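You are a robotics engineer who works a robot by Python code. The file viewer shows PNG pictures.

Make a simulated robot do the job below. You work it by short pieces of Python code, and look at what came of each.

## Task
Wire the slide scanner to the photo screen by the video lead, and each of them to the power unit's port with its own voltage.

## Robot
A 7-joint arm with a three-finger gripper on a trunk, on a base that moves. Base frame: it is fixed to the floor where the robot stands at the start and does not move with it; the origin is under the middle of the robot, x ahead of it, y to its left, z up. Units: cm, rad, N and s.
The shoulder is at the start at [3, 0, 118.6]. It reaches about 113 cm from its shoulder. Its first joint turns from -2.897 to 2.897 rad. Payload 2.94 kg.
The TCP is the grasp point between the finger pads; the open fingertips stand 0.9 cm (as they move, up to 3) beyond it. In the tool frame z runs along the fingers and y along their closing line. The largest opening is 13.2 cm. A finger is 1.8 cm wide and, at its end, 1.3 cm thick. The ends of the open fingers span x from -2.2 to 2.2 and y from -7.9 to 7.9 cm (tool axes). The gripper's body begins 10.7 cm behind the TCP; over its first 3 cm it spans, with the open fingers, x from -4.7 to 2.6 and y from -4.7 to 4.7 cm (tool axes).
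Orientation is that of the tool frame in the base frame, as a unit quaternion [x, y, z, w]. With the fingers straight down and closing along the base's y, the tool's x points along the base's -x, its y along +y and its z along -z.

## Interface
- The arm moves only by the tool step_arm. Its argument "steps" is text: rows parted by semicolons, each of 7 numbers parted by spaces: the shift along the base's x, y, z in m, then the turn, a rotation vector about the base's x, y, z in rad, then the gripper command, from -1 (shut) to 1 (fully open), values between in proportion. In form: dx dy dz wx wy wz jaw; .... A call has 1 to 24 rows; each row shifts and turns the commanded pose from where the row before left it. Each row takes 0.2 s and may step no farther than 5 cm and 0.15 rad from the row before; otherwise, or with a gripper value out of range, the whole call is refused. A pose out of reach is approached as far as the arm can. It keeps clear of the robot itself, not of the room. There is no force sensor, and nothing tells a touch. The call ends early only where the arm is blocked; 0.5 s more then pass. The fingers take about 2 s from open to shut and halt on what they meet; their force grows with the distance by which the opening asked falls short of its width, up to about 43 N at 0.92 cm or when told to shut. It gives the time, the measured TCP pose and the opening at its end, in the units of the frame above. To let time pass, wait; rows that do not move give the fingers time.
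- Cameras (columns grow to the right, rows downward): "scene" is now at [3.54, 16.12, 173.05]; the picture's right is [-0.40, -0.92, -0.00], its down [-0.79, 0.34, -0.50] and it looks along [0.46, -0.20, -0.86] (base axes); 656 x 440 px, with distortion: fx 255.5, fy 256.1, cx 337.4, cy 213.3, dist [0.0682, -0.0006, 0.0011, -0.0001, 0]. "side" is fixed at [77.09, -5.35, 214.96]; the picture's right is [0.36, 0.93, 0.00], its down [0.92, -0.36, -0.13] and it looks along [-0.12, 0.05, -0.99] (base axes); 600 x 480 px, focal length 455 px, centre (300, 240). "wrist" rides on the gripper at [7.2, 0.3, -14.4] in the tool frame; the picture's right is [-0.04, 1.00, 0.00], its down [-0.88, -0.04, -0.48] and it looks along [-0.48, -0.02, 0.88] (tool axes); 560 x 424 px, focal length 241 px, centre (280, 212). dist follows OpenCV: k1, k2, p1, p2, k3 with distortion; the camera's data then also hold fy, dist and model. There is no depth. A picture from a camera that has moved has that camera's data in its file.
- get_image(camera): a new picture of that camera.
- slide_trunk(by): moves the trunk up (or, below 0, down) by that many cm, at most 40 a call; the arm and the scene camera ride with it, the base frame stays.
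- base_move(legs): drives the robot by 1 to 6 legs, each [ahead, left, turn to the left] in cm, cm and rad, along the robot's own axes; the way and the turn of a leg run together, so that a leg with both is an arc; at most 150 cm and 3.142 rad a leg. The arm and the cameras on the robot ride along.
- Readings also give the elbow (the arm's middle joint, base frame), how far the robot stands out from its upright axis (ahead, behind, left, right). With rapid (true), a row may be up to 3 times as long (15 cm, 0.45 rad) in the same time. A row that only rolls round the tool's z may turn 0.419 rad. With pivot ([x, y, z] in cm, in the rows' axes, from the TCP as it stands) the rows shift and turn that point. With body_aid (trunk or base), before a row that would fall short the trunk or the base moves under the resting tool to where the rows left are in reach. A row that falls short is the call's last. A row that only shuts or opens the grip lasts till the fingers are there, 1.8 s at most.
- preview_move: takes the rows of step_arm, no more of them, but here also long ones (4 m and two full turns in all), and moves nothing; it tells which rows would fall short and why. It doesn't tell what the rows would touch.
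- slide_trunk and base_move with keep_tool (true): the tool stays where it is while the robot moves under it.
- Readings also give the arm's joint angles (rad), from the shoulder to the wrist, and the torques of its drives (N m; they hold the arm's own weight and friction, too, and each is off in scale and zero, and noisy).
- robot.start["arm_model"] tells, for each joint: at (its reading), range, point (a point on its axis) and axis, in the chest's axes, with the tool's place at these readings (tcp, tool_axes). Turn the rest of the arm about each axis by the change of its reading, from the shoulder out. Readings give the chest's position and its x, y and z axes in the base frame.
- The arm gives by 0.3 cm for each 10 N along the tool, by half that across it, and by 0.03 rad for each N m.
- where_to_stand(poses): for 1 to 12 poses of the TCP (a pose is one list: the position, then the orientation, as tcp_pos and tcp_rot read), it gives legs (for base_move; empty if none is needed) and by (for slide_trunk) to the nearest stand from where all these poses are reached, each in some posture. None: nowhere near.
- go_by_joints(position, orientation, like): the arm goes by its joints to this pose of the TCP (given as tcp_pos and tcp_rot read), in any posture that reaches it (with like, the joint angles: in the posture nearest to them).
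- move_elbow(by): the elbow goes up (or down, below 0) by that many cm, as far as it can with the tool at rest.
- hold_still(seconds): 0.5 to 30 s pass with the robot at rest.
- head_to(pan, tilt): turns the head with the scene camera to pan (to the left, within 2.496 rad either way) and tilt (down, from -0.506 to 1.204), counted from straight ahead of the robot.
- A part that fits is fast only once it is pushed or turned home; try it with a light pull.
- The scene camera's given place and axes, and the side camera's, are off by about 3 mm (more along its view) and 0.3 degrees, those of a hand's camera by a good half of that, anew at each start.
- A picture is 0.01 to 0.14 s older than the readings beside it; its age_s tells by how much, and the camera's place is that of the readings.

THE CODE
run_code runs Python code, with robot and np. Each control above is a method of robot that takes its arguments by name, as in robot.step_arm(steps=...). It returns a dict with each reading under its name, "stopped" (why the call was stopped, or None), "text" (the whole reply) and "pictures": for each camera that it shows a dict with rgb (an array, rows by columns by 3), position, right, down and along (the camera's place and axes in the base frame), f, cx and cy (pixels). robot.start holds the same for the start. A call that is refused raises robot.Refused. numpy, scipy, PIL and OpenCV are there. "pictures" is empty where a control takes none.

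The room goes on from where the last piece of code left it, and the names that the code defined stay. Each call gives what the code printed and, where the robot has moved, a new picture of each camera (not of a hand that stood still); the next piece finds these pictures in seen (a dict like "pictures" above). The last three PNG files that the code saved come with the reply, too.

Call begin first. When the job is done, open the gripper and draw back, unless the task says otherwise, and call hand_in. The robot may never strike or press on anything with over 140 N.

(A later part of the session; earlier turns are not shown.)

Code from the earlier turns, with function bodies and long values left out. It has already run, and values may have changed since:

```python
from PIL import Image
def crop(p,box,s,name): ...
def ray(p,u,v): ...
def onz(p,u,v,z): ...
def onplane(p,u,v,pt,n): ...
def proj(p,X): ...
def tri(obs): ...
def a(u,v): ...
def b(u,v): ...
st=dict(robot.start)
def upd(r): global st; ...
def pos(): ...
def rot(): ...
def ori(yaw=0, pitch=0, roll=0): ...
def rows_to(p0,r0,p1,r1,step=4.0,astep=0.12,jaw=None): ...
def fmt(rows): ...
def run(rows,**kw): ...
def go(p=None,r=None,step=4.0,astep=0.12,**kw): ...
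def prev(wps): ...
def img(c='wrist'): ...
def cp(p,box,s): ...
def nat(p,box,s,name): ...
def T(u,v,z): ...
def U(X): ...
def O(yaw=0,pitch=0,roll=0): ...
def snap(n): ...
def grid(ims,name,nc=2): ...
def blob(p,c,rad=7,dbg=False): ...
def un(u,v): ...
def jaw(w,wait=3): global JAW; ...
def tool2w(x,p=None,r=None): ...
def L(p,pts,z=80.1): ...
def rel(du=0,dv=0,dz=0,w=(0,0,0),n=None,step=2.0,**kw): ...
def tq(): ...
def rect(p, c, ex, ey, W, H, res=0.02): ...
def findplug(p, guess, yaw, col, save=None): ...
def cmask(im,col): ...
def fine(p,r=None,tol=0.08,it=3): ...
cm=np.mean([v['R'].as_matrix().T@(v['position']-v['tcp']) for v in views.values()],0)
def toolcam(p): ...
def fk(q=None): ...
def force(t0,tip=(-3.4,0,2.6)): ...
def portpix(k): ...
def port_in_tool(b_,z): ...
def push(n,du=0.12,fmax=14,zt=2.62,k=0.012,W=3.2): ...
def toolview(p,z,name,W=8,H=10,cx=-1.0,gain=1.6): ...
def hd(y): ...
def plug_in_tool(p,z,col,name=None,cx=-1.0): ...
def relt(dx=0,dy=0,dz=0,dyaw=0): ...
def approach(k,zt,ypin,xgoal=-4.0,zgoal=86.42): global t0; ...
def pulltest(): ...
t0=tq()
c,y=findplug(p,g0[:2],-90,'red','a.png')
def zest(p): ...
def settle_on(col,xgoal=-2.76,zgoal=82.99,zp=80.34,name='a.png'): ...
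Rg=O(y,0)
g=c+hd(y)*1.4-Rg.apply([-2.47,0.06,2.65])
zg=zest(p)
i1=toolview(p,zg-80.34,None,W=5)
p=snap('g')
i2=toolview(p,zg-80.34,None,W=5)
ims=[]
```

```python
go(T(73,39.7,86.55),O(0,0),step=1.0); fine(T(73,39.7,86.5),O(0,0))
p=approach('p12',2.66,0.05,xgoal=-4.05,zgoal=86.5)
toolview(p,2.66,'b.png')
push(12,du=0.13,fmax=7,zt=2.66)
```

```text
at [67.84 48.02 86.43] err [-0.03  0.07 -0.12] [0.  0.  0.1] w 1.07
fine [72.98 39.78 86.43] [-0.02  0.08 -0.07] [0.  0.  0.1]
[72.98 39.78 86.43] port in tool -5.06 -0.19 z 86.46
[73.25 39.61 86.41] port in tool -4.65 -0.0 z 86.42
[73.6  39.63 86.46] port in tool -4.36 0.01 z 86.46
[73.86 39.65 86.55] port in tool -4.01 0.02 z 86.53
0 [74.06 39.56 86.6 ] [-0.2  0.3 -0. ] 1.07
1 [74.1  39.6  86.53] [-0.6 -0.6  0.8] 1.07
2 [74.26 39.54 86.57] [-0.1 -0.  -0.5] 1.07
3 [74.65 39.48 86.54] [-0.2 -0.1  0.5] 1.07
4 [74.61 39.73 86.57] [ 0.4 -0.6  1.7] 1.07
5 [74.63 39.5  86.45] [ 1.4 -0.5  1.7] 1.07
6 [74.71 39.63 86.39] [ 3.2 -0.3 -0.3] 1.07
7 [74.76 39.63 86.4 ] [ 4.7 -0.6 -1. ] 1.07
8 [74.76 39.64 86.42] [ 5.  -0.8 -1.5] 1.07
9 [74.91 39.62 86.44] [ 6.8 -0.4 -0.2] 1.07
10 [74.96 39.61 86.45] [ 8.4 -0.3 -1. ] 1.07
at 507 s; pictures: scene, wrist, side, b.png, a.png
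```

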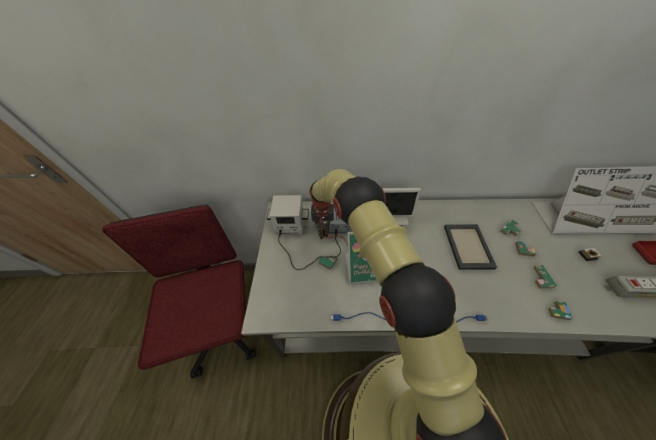

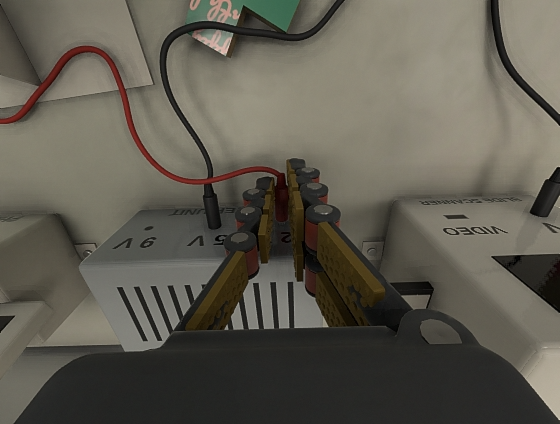

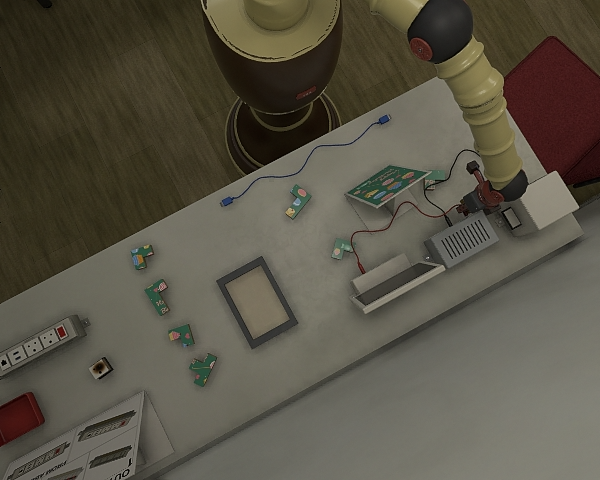

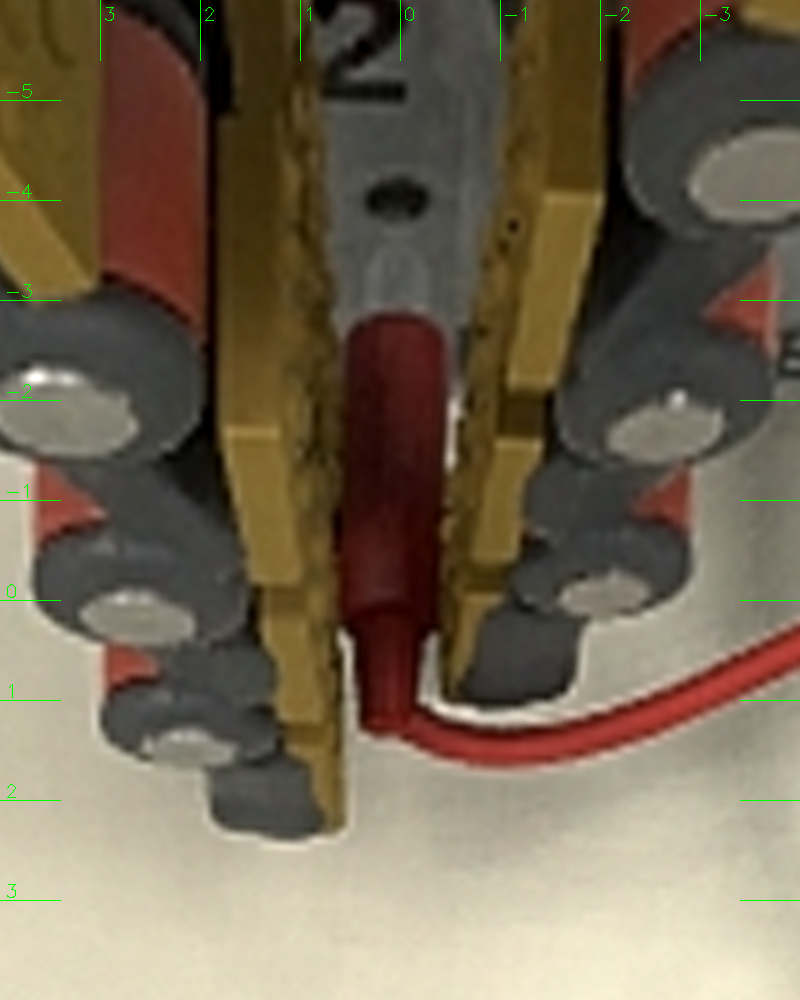

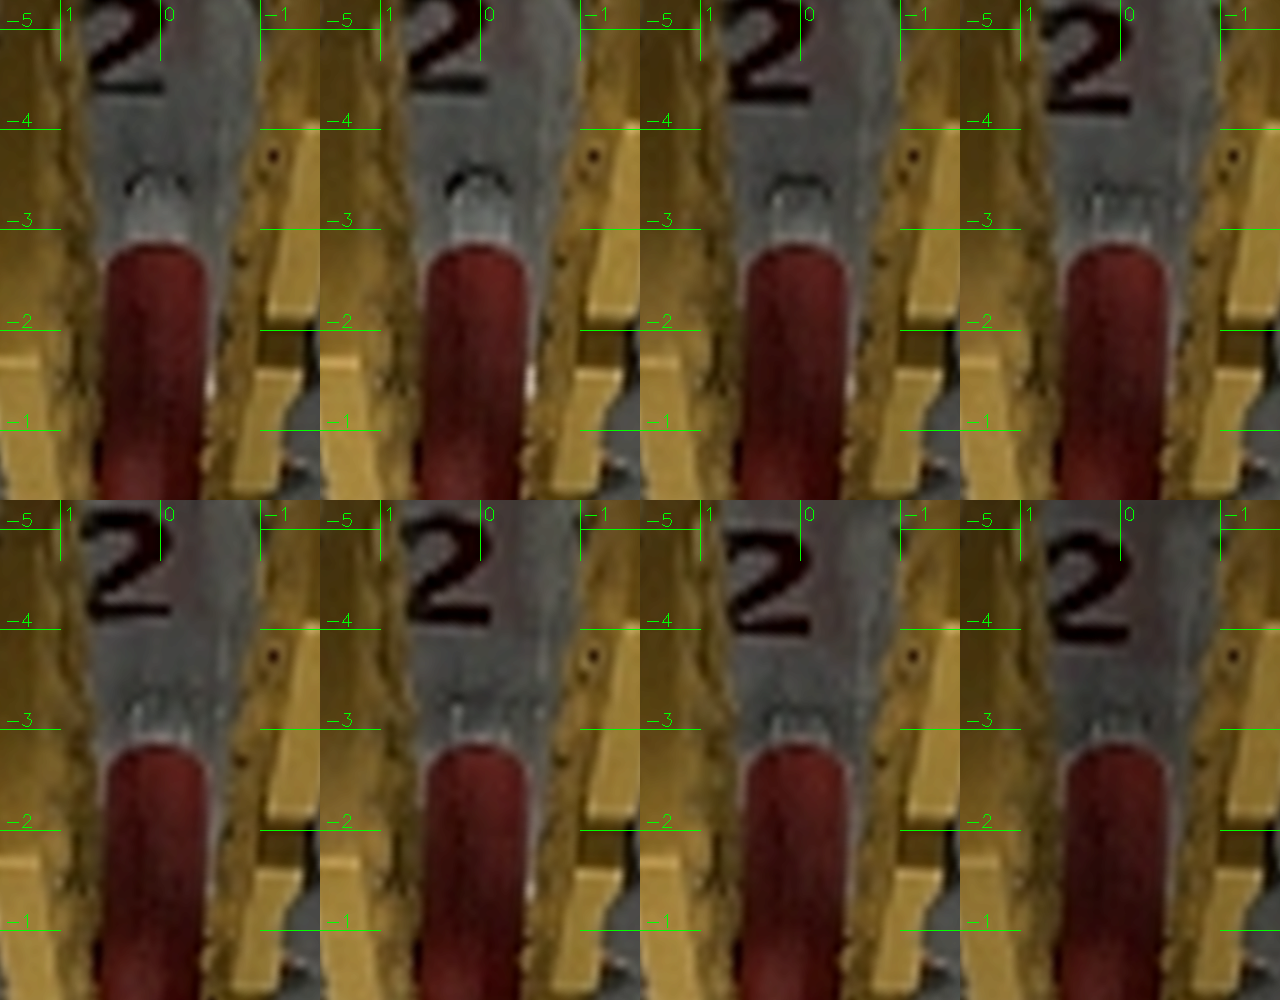

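```python
push(10,du=0.12,fmax=15,zt=2.66)
if U(pos())[0]>75.15: pulltest()
```

```text
0 [75.01 39.6  86.71] [ 9.1 -0.4  0.2] 1.07
1 [75.05 39.54 86.59] [12.5 -1.1 -2.4] 1.07
2 [75.42 39.59 86.47] [ 9.2 -0.7 -0.6] 1.07
3 [75.43 39.59 86.47] [ 9.1 -1.   1.3] 1.07
4 [75.44 39.63 86.5 ] [11.7 -0.6 -1.3] 1.07
5 [75.45 39.64 86.51] [13.6  0.6 -2.1] 1.07
6 [75.46 39.64 86.51] [17.4  1.5 -2.3] 1.07
pull [75.47 39.65 86.51] [16.2  1.1 -2. ]
pull [75.46 39.65 86.5 ] [13.   0.7 -1.3]
pull [75.46 39.65 86.5 ] [12.4  1.3 -0.7]
pull [75.45 39.65 86.49] [7.6 1.  1.2]
pull [75.45 39.65 86.49] [4.6 1.5 3.1]
pull [75.44 39.65 86.48] [2.3 1.4 5.4]
pull [75.44 39.65 86.48] [0.5 2.3 5. ]
pull [75.43 39.65 86.47] [-2.   2.6  6.1]
pull [75.42 39.64 86.46] [-7.4  1.4  7.9]
rest [75.42 39.65 86.46] [-4.7  2.4  5.3]
at 513 s; pictures: scene, wrist, side, a.png
```

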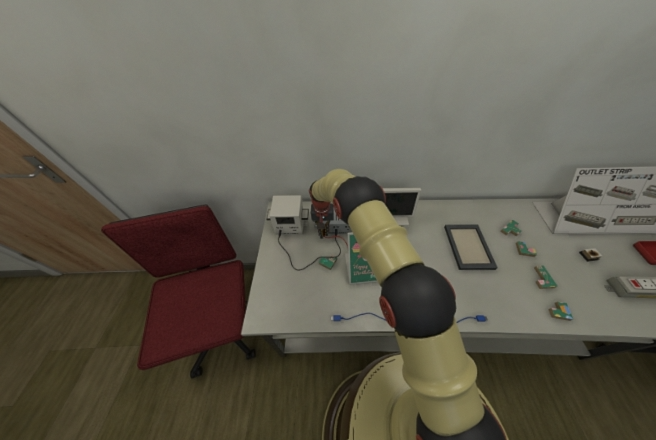

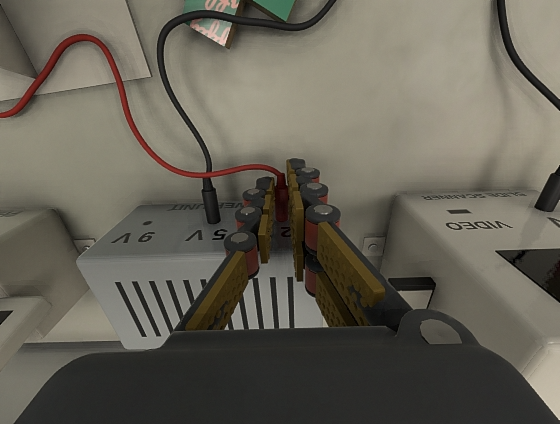

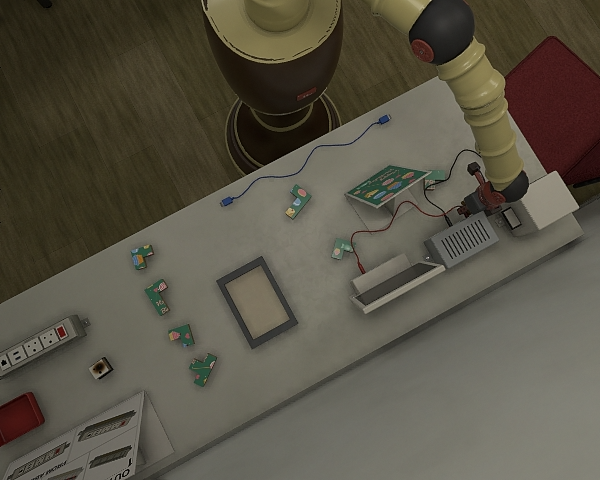

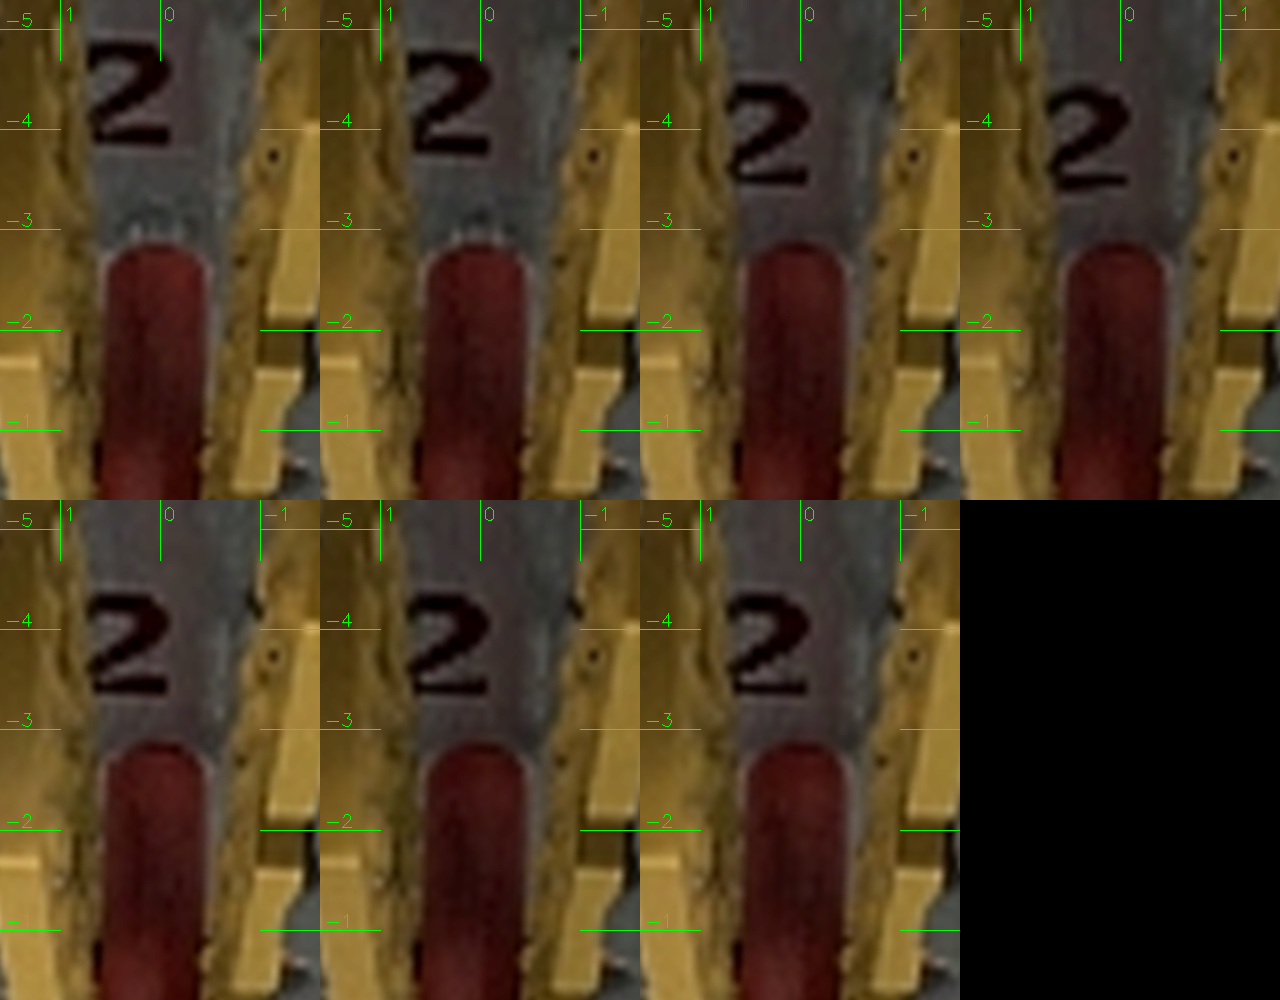

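```python
rel(du=0.15,dz=-0.06,dv=-0.03); print(force(t0))
jaw(3.0,4); rel(du=-0.3,dz=0.6); rel(dz=4,du=-0.7)
go(T(73.5,41,110),O(0,0),step=3); snap('chk')
go(T(50,42,110),O(45,0))
r=upd(robot.base_move(legs=[[-3,14,0]],keep_tool=True)); rp=st['robot x, y, heading']; print(U([rp[0],rp[1],0]),U(pos()),r['stopped'])
jaw(5.5)
go(T(42,35,100),O(90,0)); go(T(40,33,89),O(90,0),step=2); p=snap('g')
c,y=findplug(p,(40,34),90,'blue','a.png')
```

```text
[-1.4  2.   4.2]
width 3.05
at [ 68.18  49.25 110.02] err [-0.03 -0.05  0.02] [ 0.  -0.3 -0. ] w 3.05
at [ 44.61  47.71 109.75] err [-0.15  0.16 -0.25] [-0.1  0.3 -0.3] w 3.05
[ 1.69 29.03  0.  ] [ 49.87  42.35 109.75] None
width 5.49
at [ 37.54  39.49 100.11] err [-0.09 -0.17  0.11] [0.4 0.3 0.4] w 5.49
at [35.88 37.43 88.99] err [ 0.   -0.01 -0.01] [-0.2 -0.1 -0.4] w 5.49
plug centre [39.65 34.09 80.35] yaw 89.3 len -1.58..1.52 wid 2.02
at 530 s; pictures: scene, wrist, side, a.png
```

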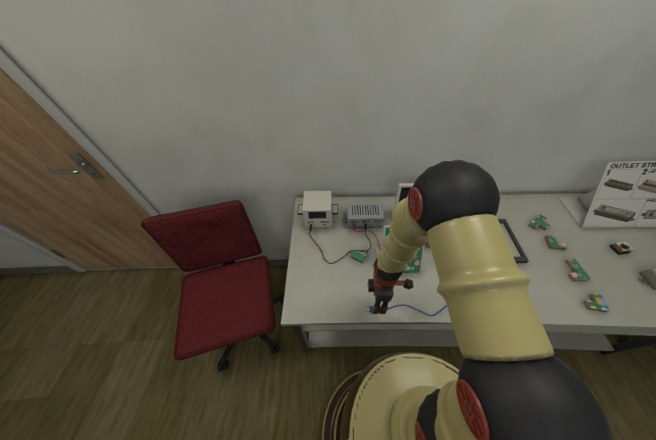

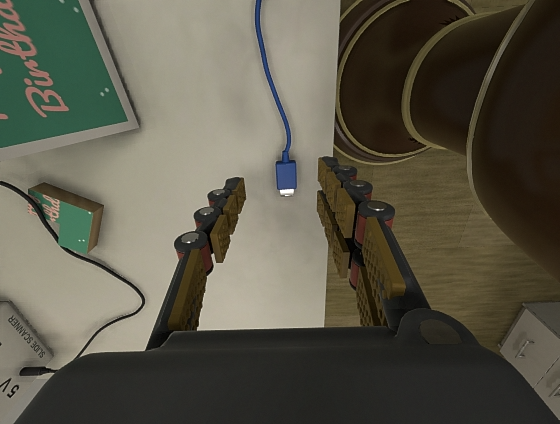

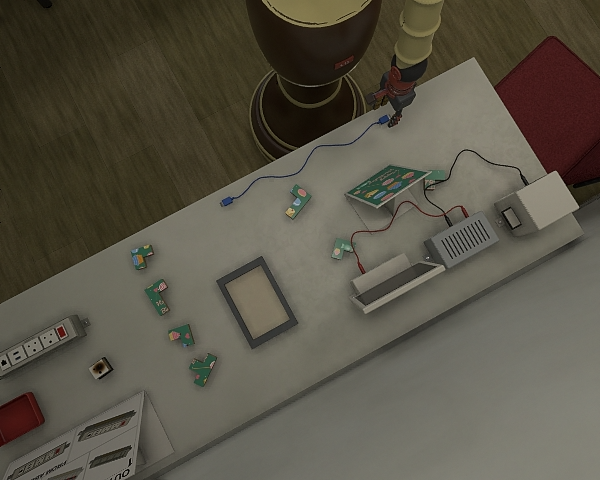

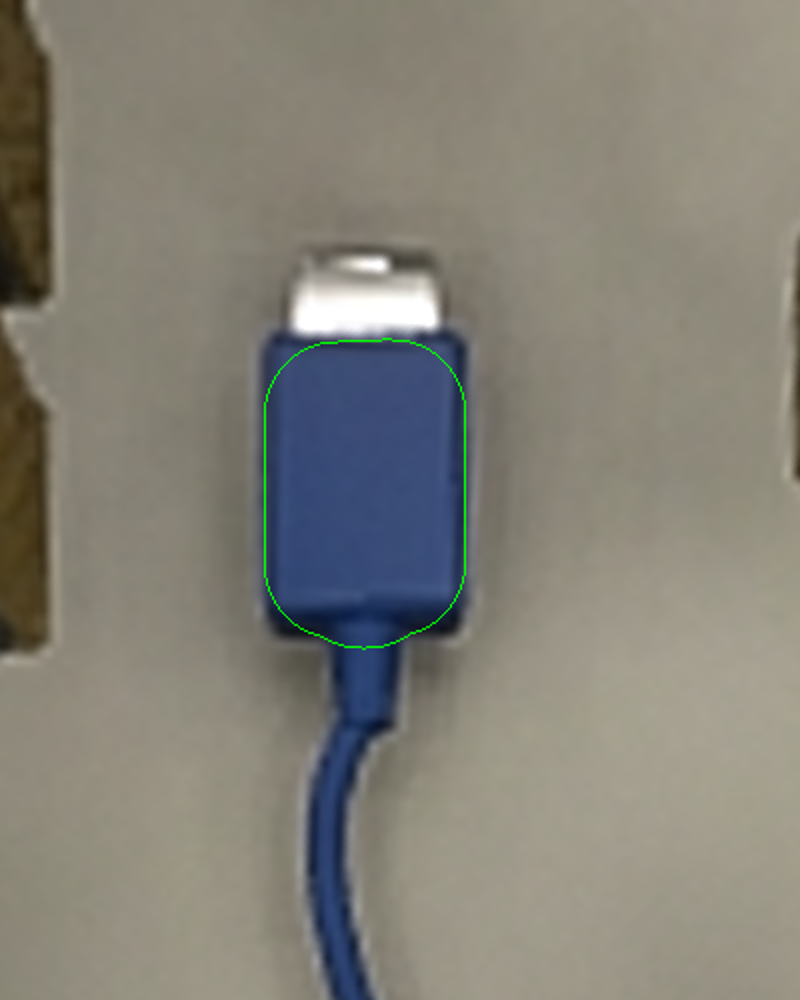

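```python
Rg=O(y,0); g=c+hd(y)*1.4-Rg.apply([-2.45,0.06,2.65])
jaw(3.6); go(g+[0,0,3],Rg,step=1.5); go(g+[0,0,0.4],Rg,step=1)
z=settle_on('blue',xgoal=-2.69)
```

```text
width 3.63
at [35.51 37.35 85.81] err [-0.06 -0.1  -0.19] [ 0.2 -0.3  0.3] w 3.63
at [35.53 37.57 83.28] err [-0.04  0.12 -0.12] [-0.   0.3 -0.3] w 3.63
front sil x -2.40 y 0.17  yaw(left+) 1.0 width 2.02
[39.67 33.17 83.28] 83.33
front sil x -2.60 y 0.12  yaw(left+) 0.7 width 2.01
[39.7  32.95 83.06] 83.11
front sil x -2.68 y 0.11  yaw(left+) 0.0 width 2.02
[39.72 32.92 83.01] 83.05
at 535 s; pictures: scene, wrist, side, a.png
```

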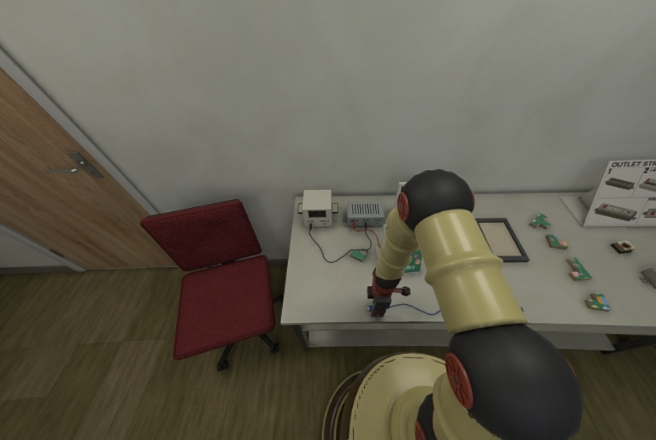

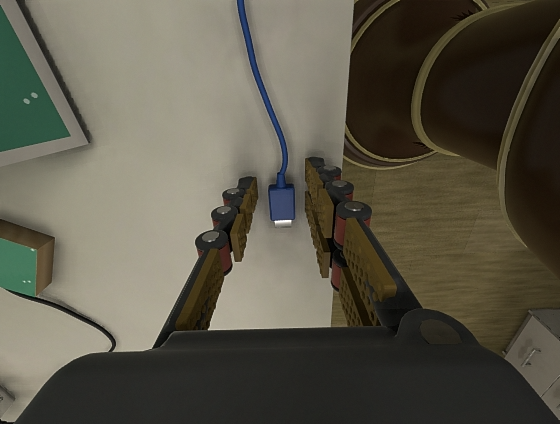

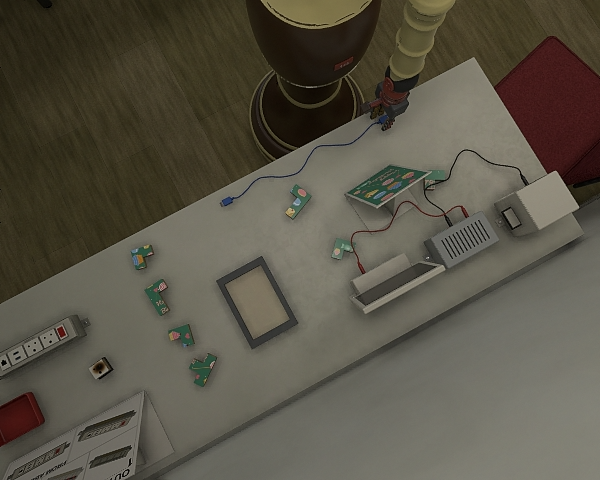

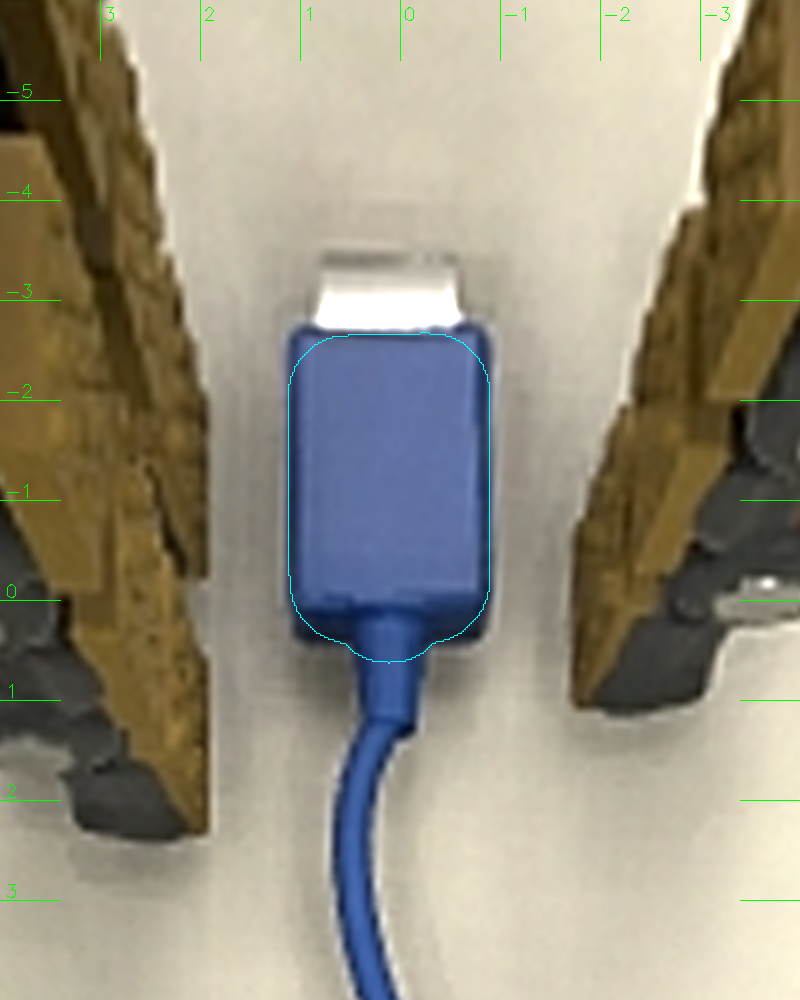

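```python
relt(0.03,0.03,-0.08); jaw(2.3); jaw(0,6); p=snap('g'); zg=zest(p); print(U(pos()),zg)
i1=toolview(p,zg-80.34,None,W=5)
rel(dz=3,step=1); p=snap('g'); i2=toolview(p,zg-80.34,None,W=5)
grid([Image.fromarray(i1),Image.fromarray(i2)],'a.png')
go(T(42,40,100),step=1.2)
go(T(44,58,112),O(80,0),step=1.2)
```

```text
width 2.34
width 2.01
[39.59 32.77 82.84] 82.85610326810662
at [ 37.03  44.76 100.06] err [-0.02  0.13  0.06] [ 0.1  0.1 -0. ] w 2.01
at [ 36.88  62.57 111.8 ] err [-0.05 -0.17 -0.2 ] [-0.2 -0.2  0.5] w 2.01
at 548 s; pictures: scene, wrist, side, a.png
```

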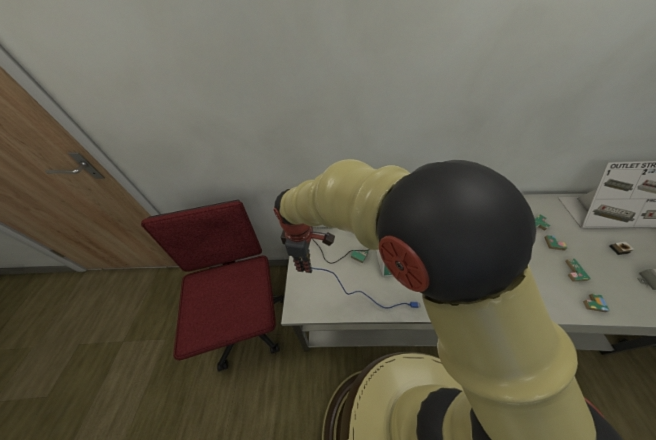

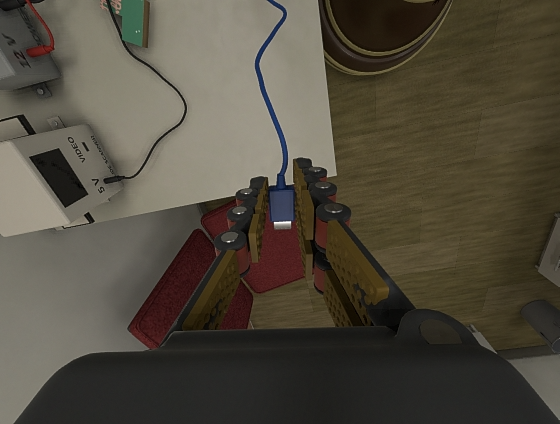

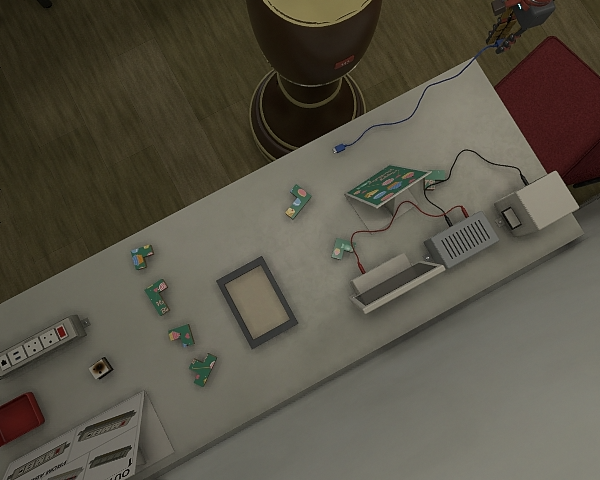

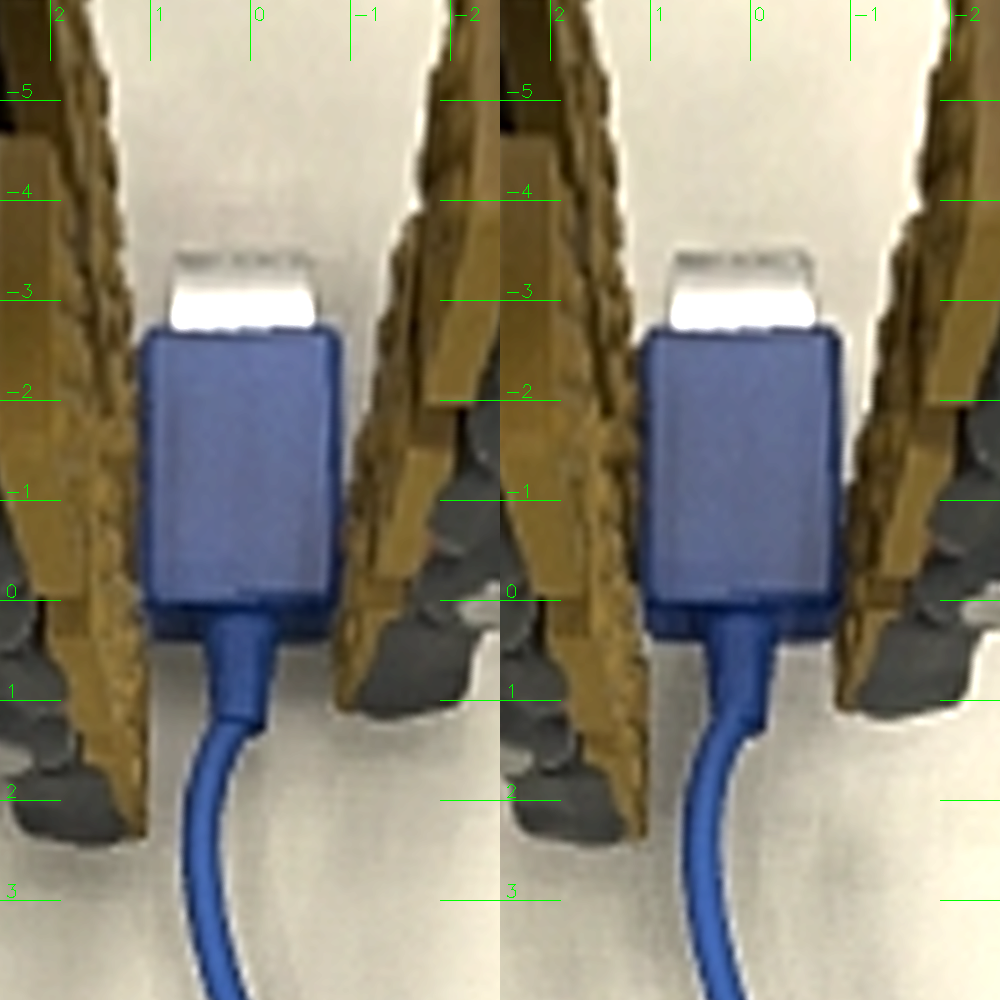

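```python
go(T(46,65,112),O(75,0),step=1.2)
go(T(55,61,105),O(45,0),step=1.0,astep=0.05)
go(T(65,56,96),O(15,0),step=1.0,astep=0.05)
go(T(71,53.8,89),O(0,0),step=1.0,astep=0.05)
go(T(72.8,53.6,86.4),O(0,0),step=1.0); fine(T(72.9,53.6,86.37),O(0,0))
p,b_=portpix('sv'); print(b_,port_in_tool(b_,2.53)); toolview(p,2.53,'a.png');
```

```text
at [ 38.01  70.16 112.19] err [-0.09  0.24  0.19] [ 0.   0.2 -0.1] w 2.01
at [ 47.45  66.83 104.98] err [-0.06 -0.17 -0.02] [-0.1 -0.  -0.3] w 2.01
at [58.12 63.14 95.97] err [ 0.1  -0.06 -0.03] [ 0.  -0.2 -0. ] w 2.01
at [64.08 61.77 89.02] err [-0.16  0.05  0.02] [ 0.3 -0.1  0.3] w 2.01
at [66.05 62.03 86.27] err [ 0.    0.3  -0.13] [-0.3 -0.2  0.2] w 2.01
fine [72.97 53.63 86.39] [0.07 0.03 0.02] [ 0.1 -0.1 -0.3]
[283.37121212 241.93218874  79.37254902] [-4.82  0.11]
at 562 s; pictures: scene, wrist, side, a.png
```

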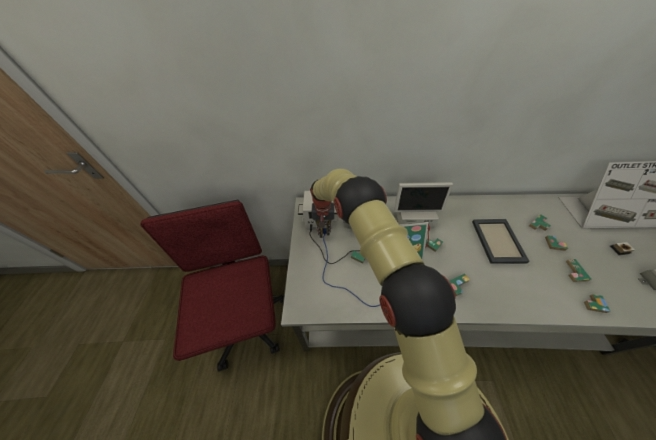

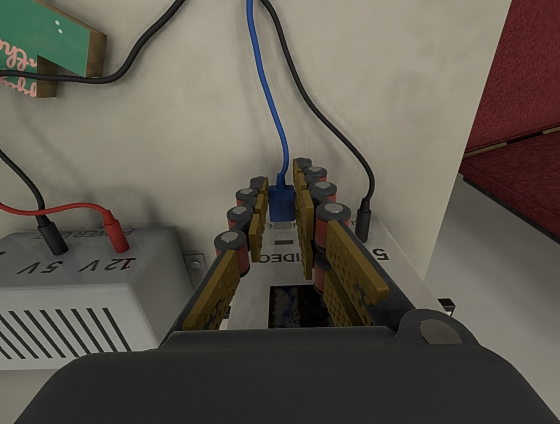

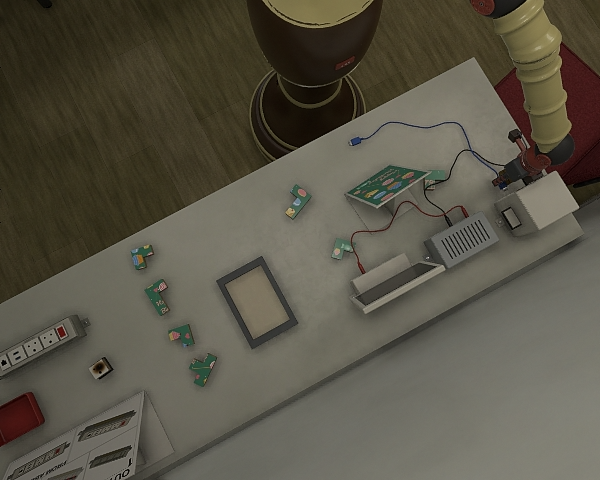

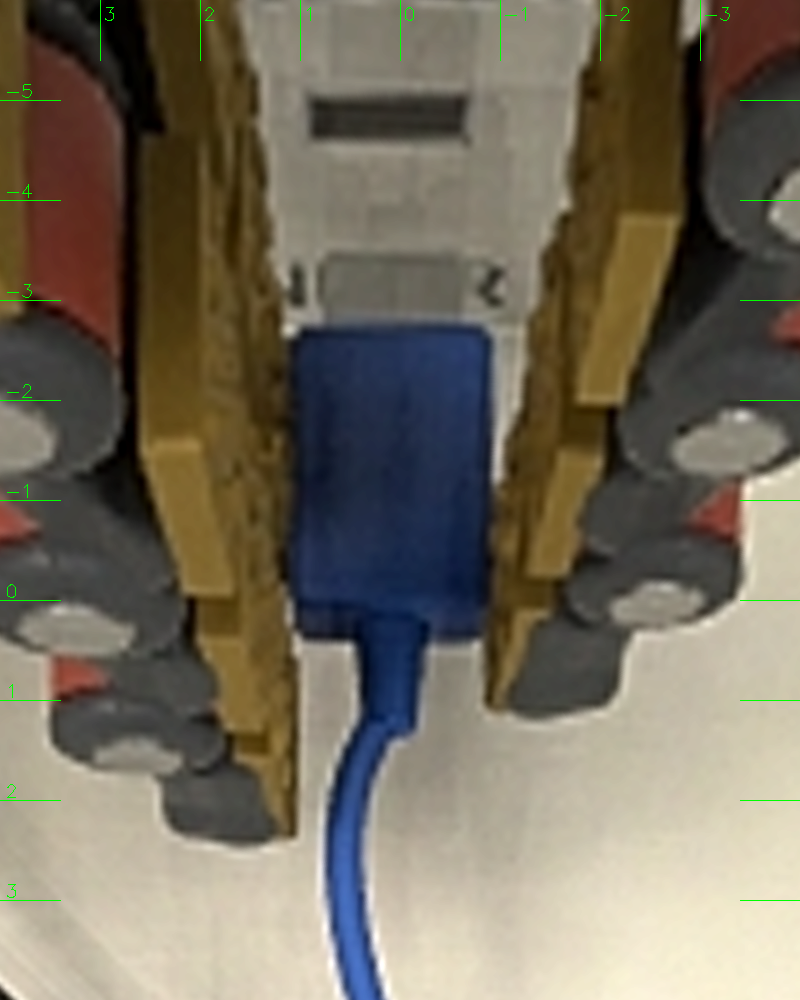

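```python
p=approach('sv',2.53,0.07,xgoal=-3.95,zgoal=86.35)
toolview(p,2.53,'b.png')
push(12,du=0.12,fmax=6,zt=2.53)
```

```text
[72.97 53.63 86.39] port in tool -4.82 0.11 z 86.41
[73.27 53.59 86.37] port in tool -4.55 0.05 z 86.4
[73.72 53.62 86.3 ] port in tool -4.11 0.07 z 86.42
[73.9  53.59 86.43] port in tool -4.01 0.07 z 86.39
0 [73.98 53.7  86.31] [ 0.5 -0.3 -0.1] 2.01
1 [73.96 53.69 86.3 ] [ 0.1 -0.3  0.9] 2.01
2 [74.16 53.63 86.37] [ 0.4  0.1 -0.3] 2.01
3 [74.32 53.5  86.32] [-0.6 -0.2  1.6] 2.01
4 [74.37 53.64 86.28] [ 0.3 -0.4 -0. ] 2.01
5 [74.54 53.62 86.33] [ 0.9  0.6 -0.8] 2.01
6 [74.51 53.43 86.34] [ 2.8  0.3 -0.4] 2.01
7 [74.65 53.64 86.36] [ 3.5 -0.2 -0.6] 2.01
8 [74.66 53.64 86.36] [ 4.4 -0.2 -0.4] 2.01
9 [74.77 53.6  86.39] [ 5.7  0.  -0.9] 2.01
10 [74.88 53.53 86.35] [ 7.5 -0.9 -0.6] 2.01
at 570 s; pictures: scene, wrist, side, b.png, a.png
```

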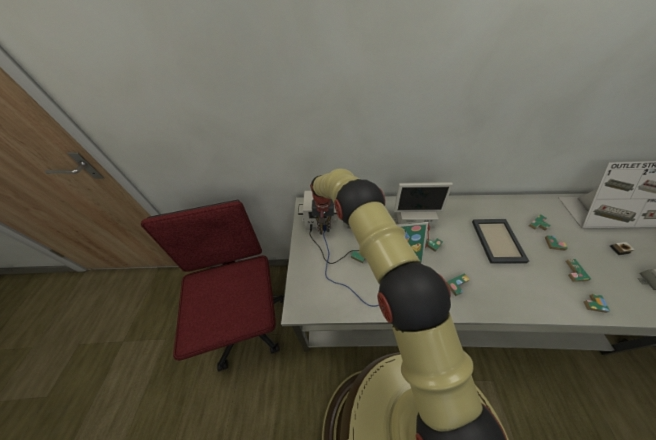

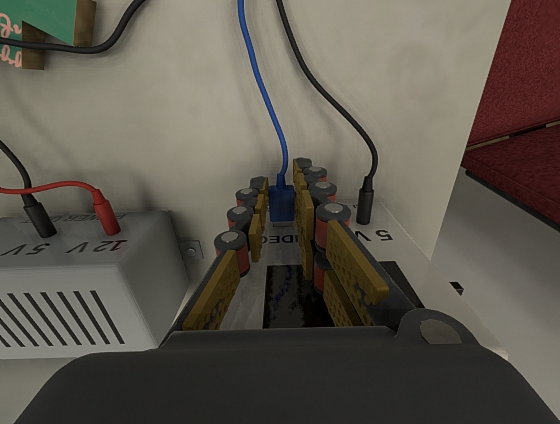

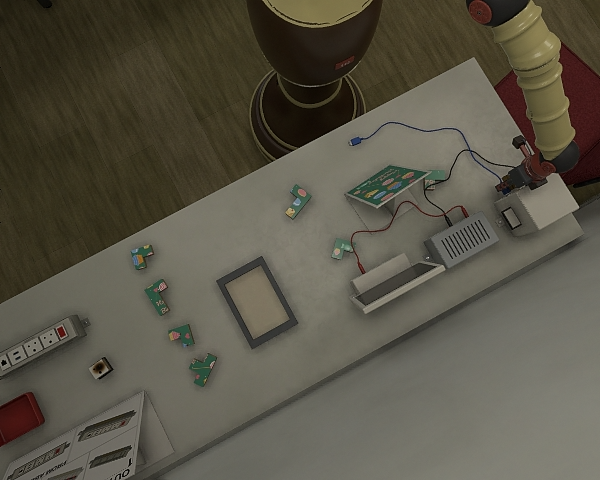

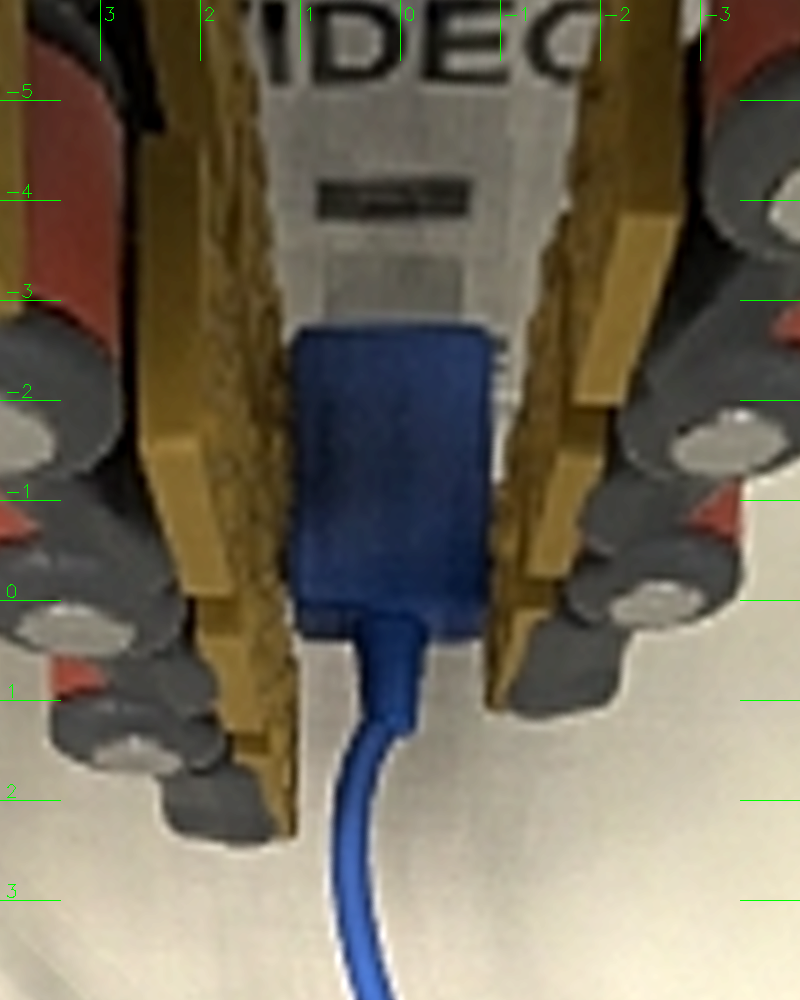

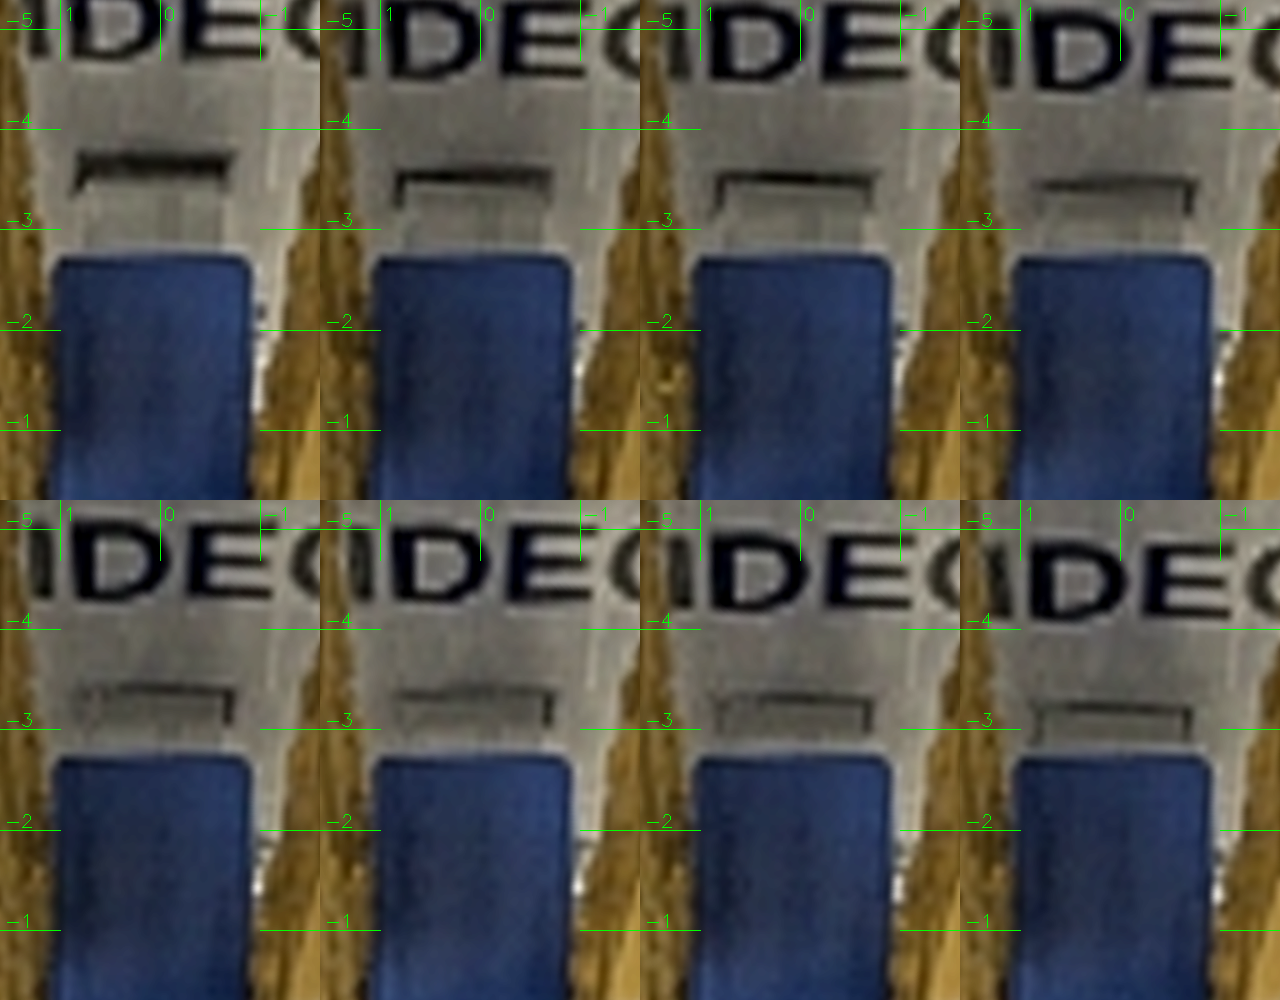

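```python
push(12,du=0.12,fmax=17,zt=2.53)
```

```text
0 [74.9  53.54 86.45] [10.3 -0.5 -2.5] 2.01
1 [74.94 53.53 86.45] [11.5 -0.9 -1.2] 2.01
2 [75.07 53.58 86.33] [12.3 -1.3 -1.9] 2.01
3 [75.27 53.54 86.35] [ 8.5  0.4 -0.1] 2.01
4 [75.34 53.6  86.3 ] [9.5 0.8 0.5] 2.01
5 [75.35 53.6  86.3 ] [10.9  1.   0.1] 2.01
6 [75.35 53.6  86.3 ] [14.6  1.5 -2. ] 2.01
7 [75.36 53.58 86.31] [17.4  0.1 -2.3] 2.01
at 574 s; pictures: scene, wrist, side, a.png
```

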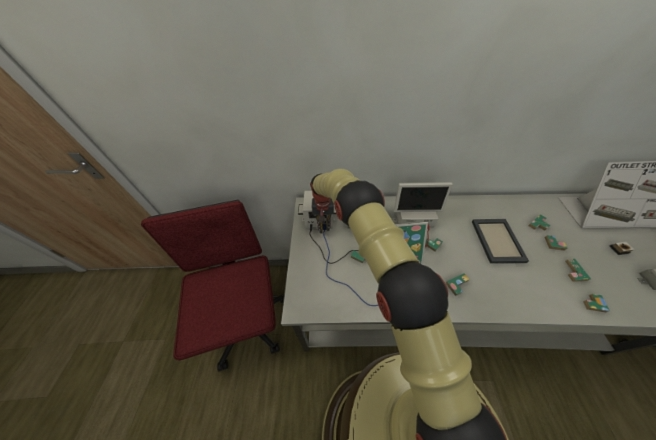

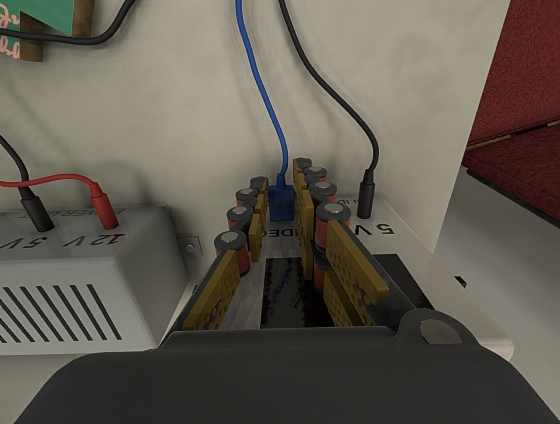

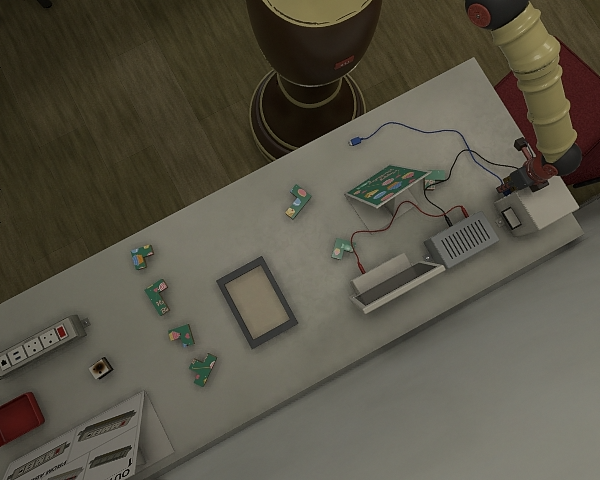

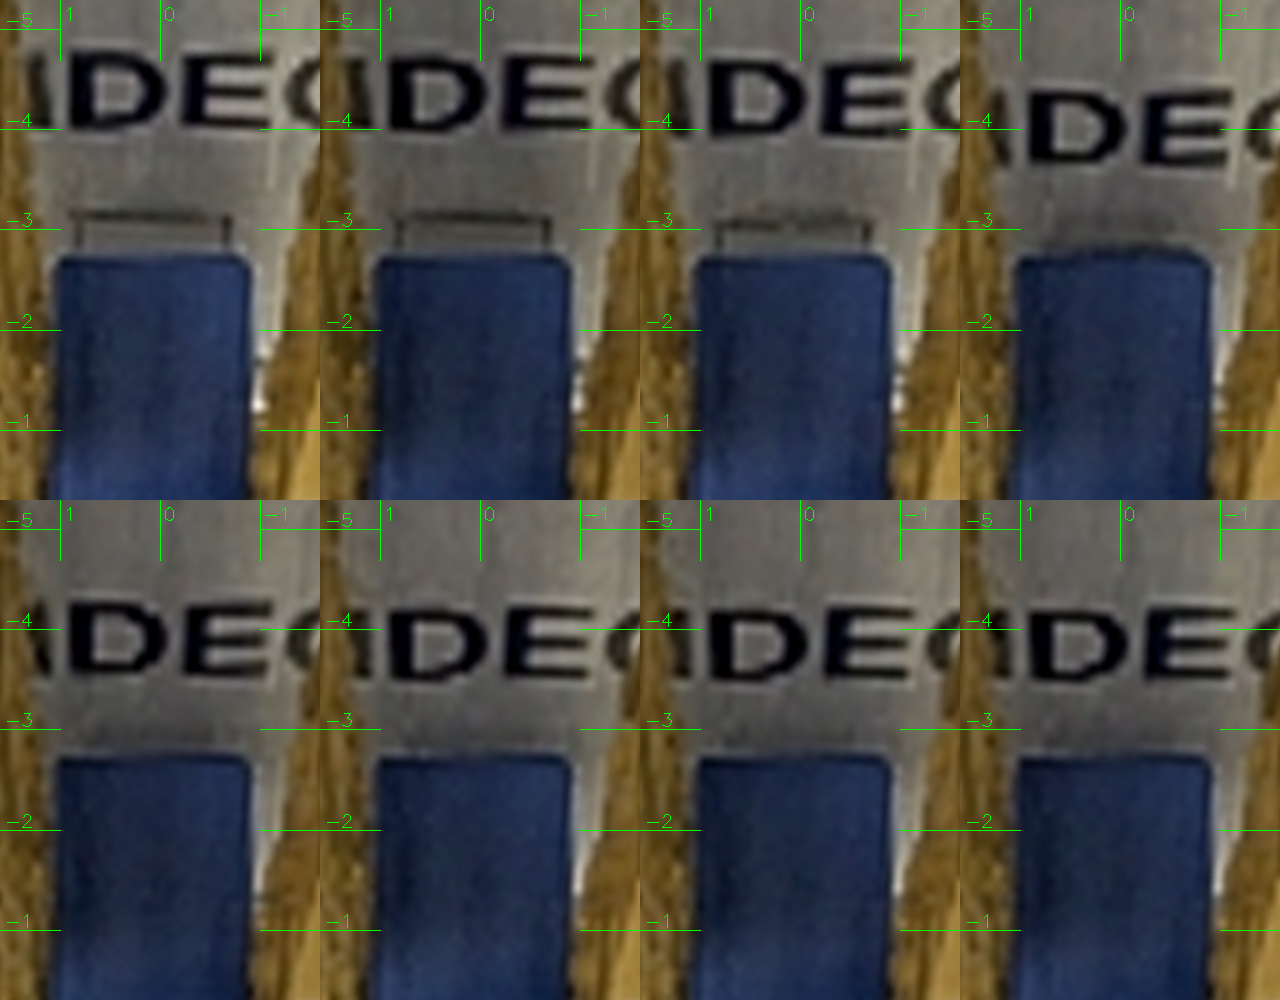

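```python
pulltest(); rel(du=0.08,dz=-0.04); print(force(t0))
jaw(4.2,4); rel(du=-0.5,dz=0.4); rel(dz=4,du=-1.5)
go(T(68,54,104),O(0,0),step=3); snap('chk')
go(T(46,42,106),O(-45,0))
d=img('side'); g0=U(onz(d,355,142,80.35)); print(g0)
jaw(5.5)
go(T(g0[0],g0[1]+1,98),O(-90,0)); go(T(g0[0],g0[1]+1,89),O(-90,0),step=2); p=snap('g')
c,y=findplug(p,g0[:2],-90,'blue','a.png')
```

```text
pull [75.36 53.58 86.31] [16.1 -0.5 -1.7]
pull [75.36 53.57 86.3 ] [13.9 -1.2 -1.6]
pull [75.36 53.57 86.3 ] [11.3 -1.9 -0.4]
pull [75.35 53.59 86.29] [ 8.8  0.7 -1.1]
pull [75.35 53.59 86.28] [ 6.2 -0.9  0.7]
pull [75.34 53.58 86.28] [ 3.6 -0.3  2. ]
pull [75.33 53.58 86.27] [-0.6 -0.5  3. ]
pull [75.33 53.58 86.27] [-4.6 -0.7  5.1]
rest [75.33 53.58 86.27] [-3.1 -0.8  4.4]
[-1.4 -0.7  4.5]
width 4.13
at [ 61.23  61.66 104.05] err [-0.01  0.1   0.05] [0.3 0.  0.3] w 4.13
at [ 41.05  47.05 106.16] err [ 0.26 -0.03  0.16] [ 0.1 -0.1  0.1] w 4.13
[42.14 22.86 80.35]
width 5.45
at [38.84 28.75 97.98] err [-0.23  0.14 -0.02] [-0.3  0.2 -0.2] w 5.45
at [39.24 28.44 88.87] err [ 0.17 -0.17 -0.13] [-0.2  0.1  0.2] w 5.45
plug centre [41.58 23.16 80.35] yaw -96.1 len -1.63..1.56 wid 2.04
at 591 s; pictures: scene, wrist, side, a.png
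```

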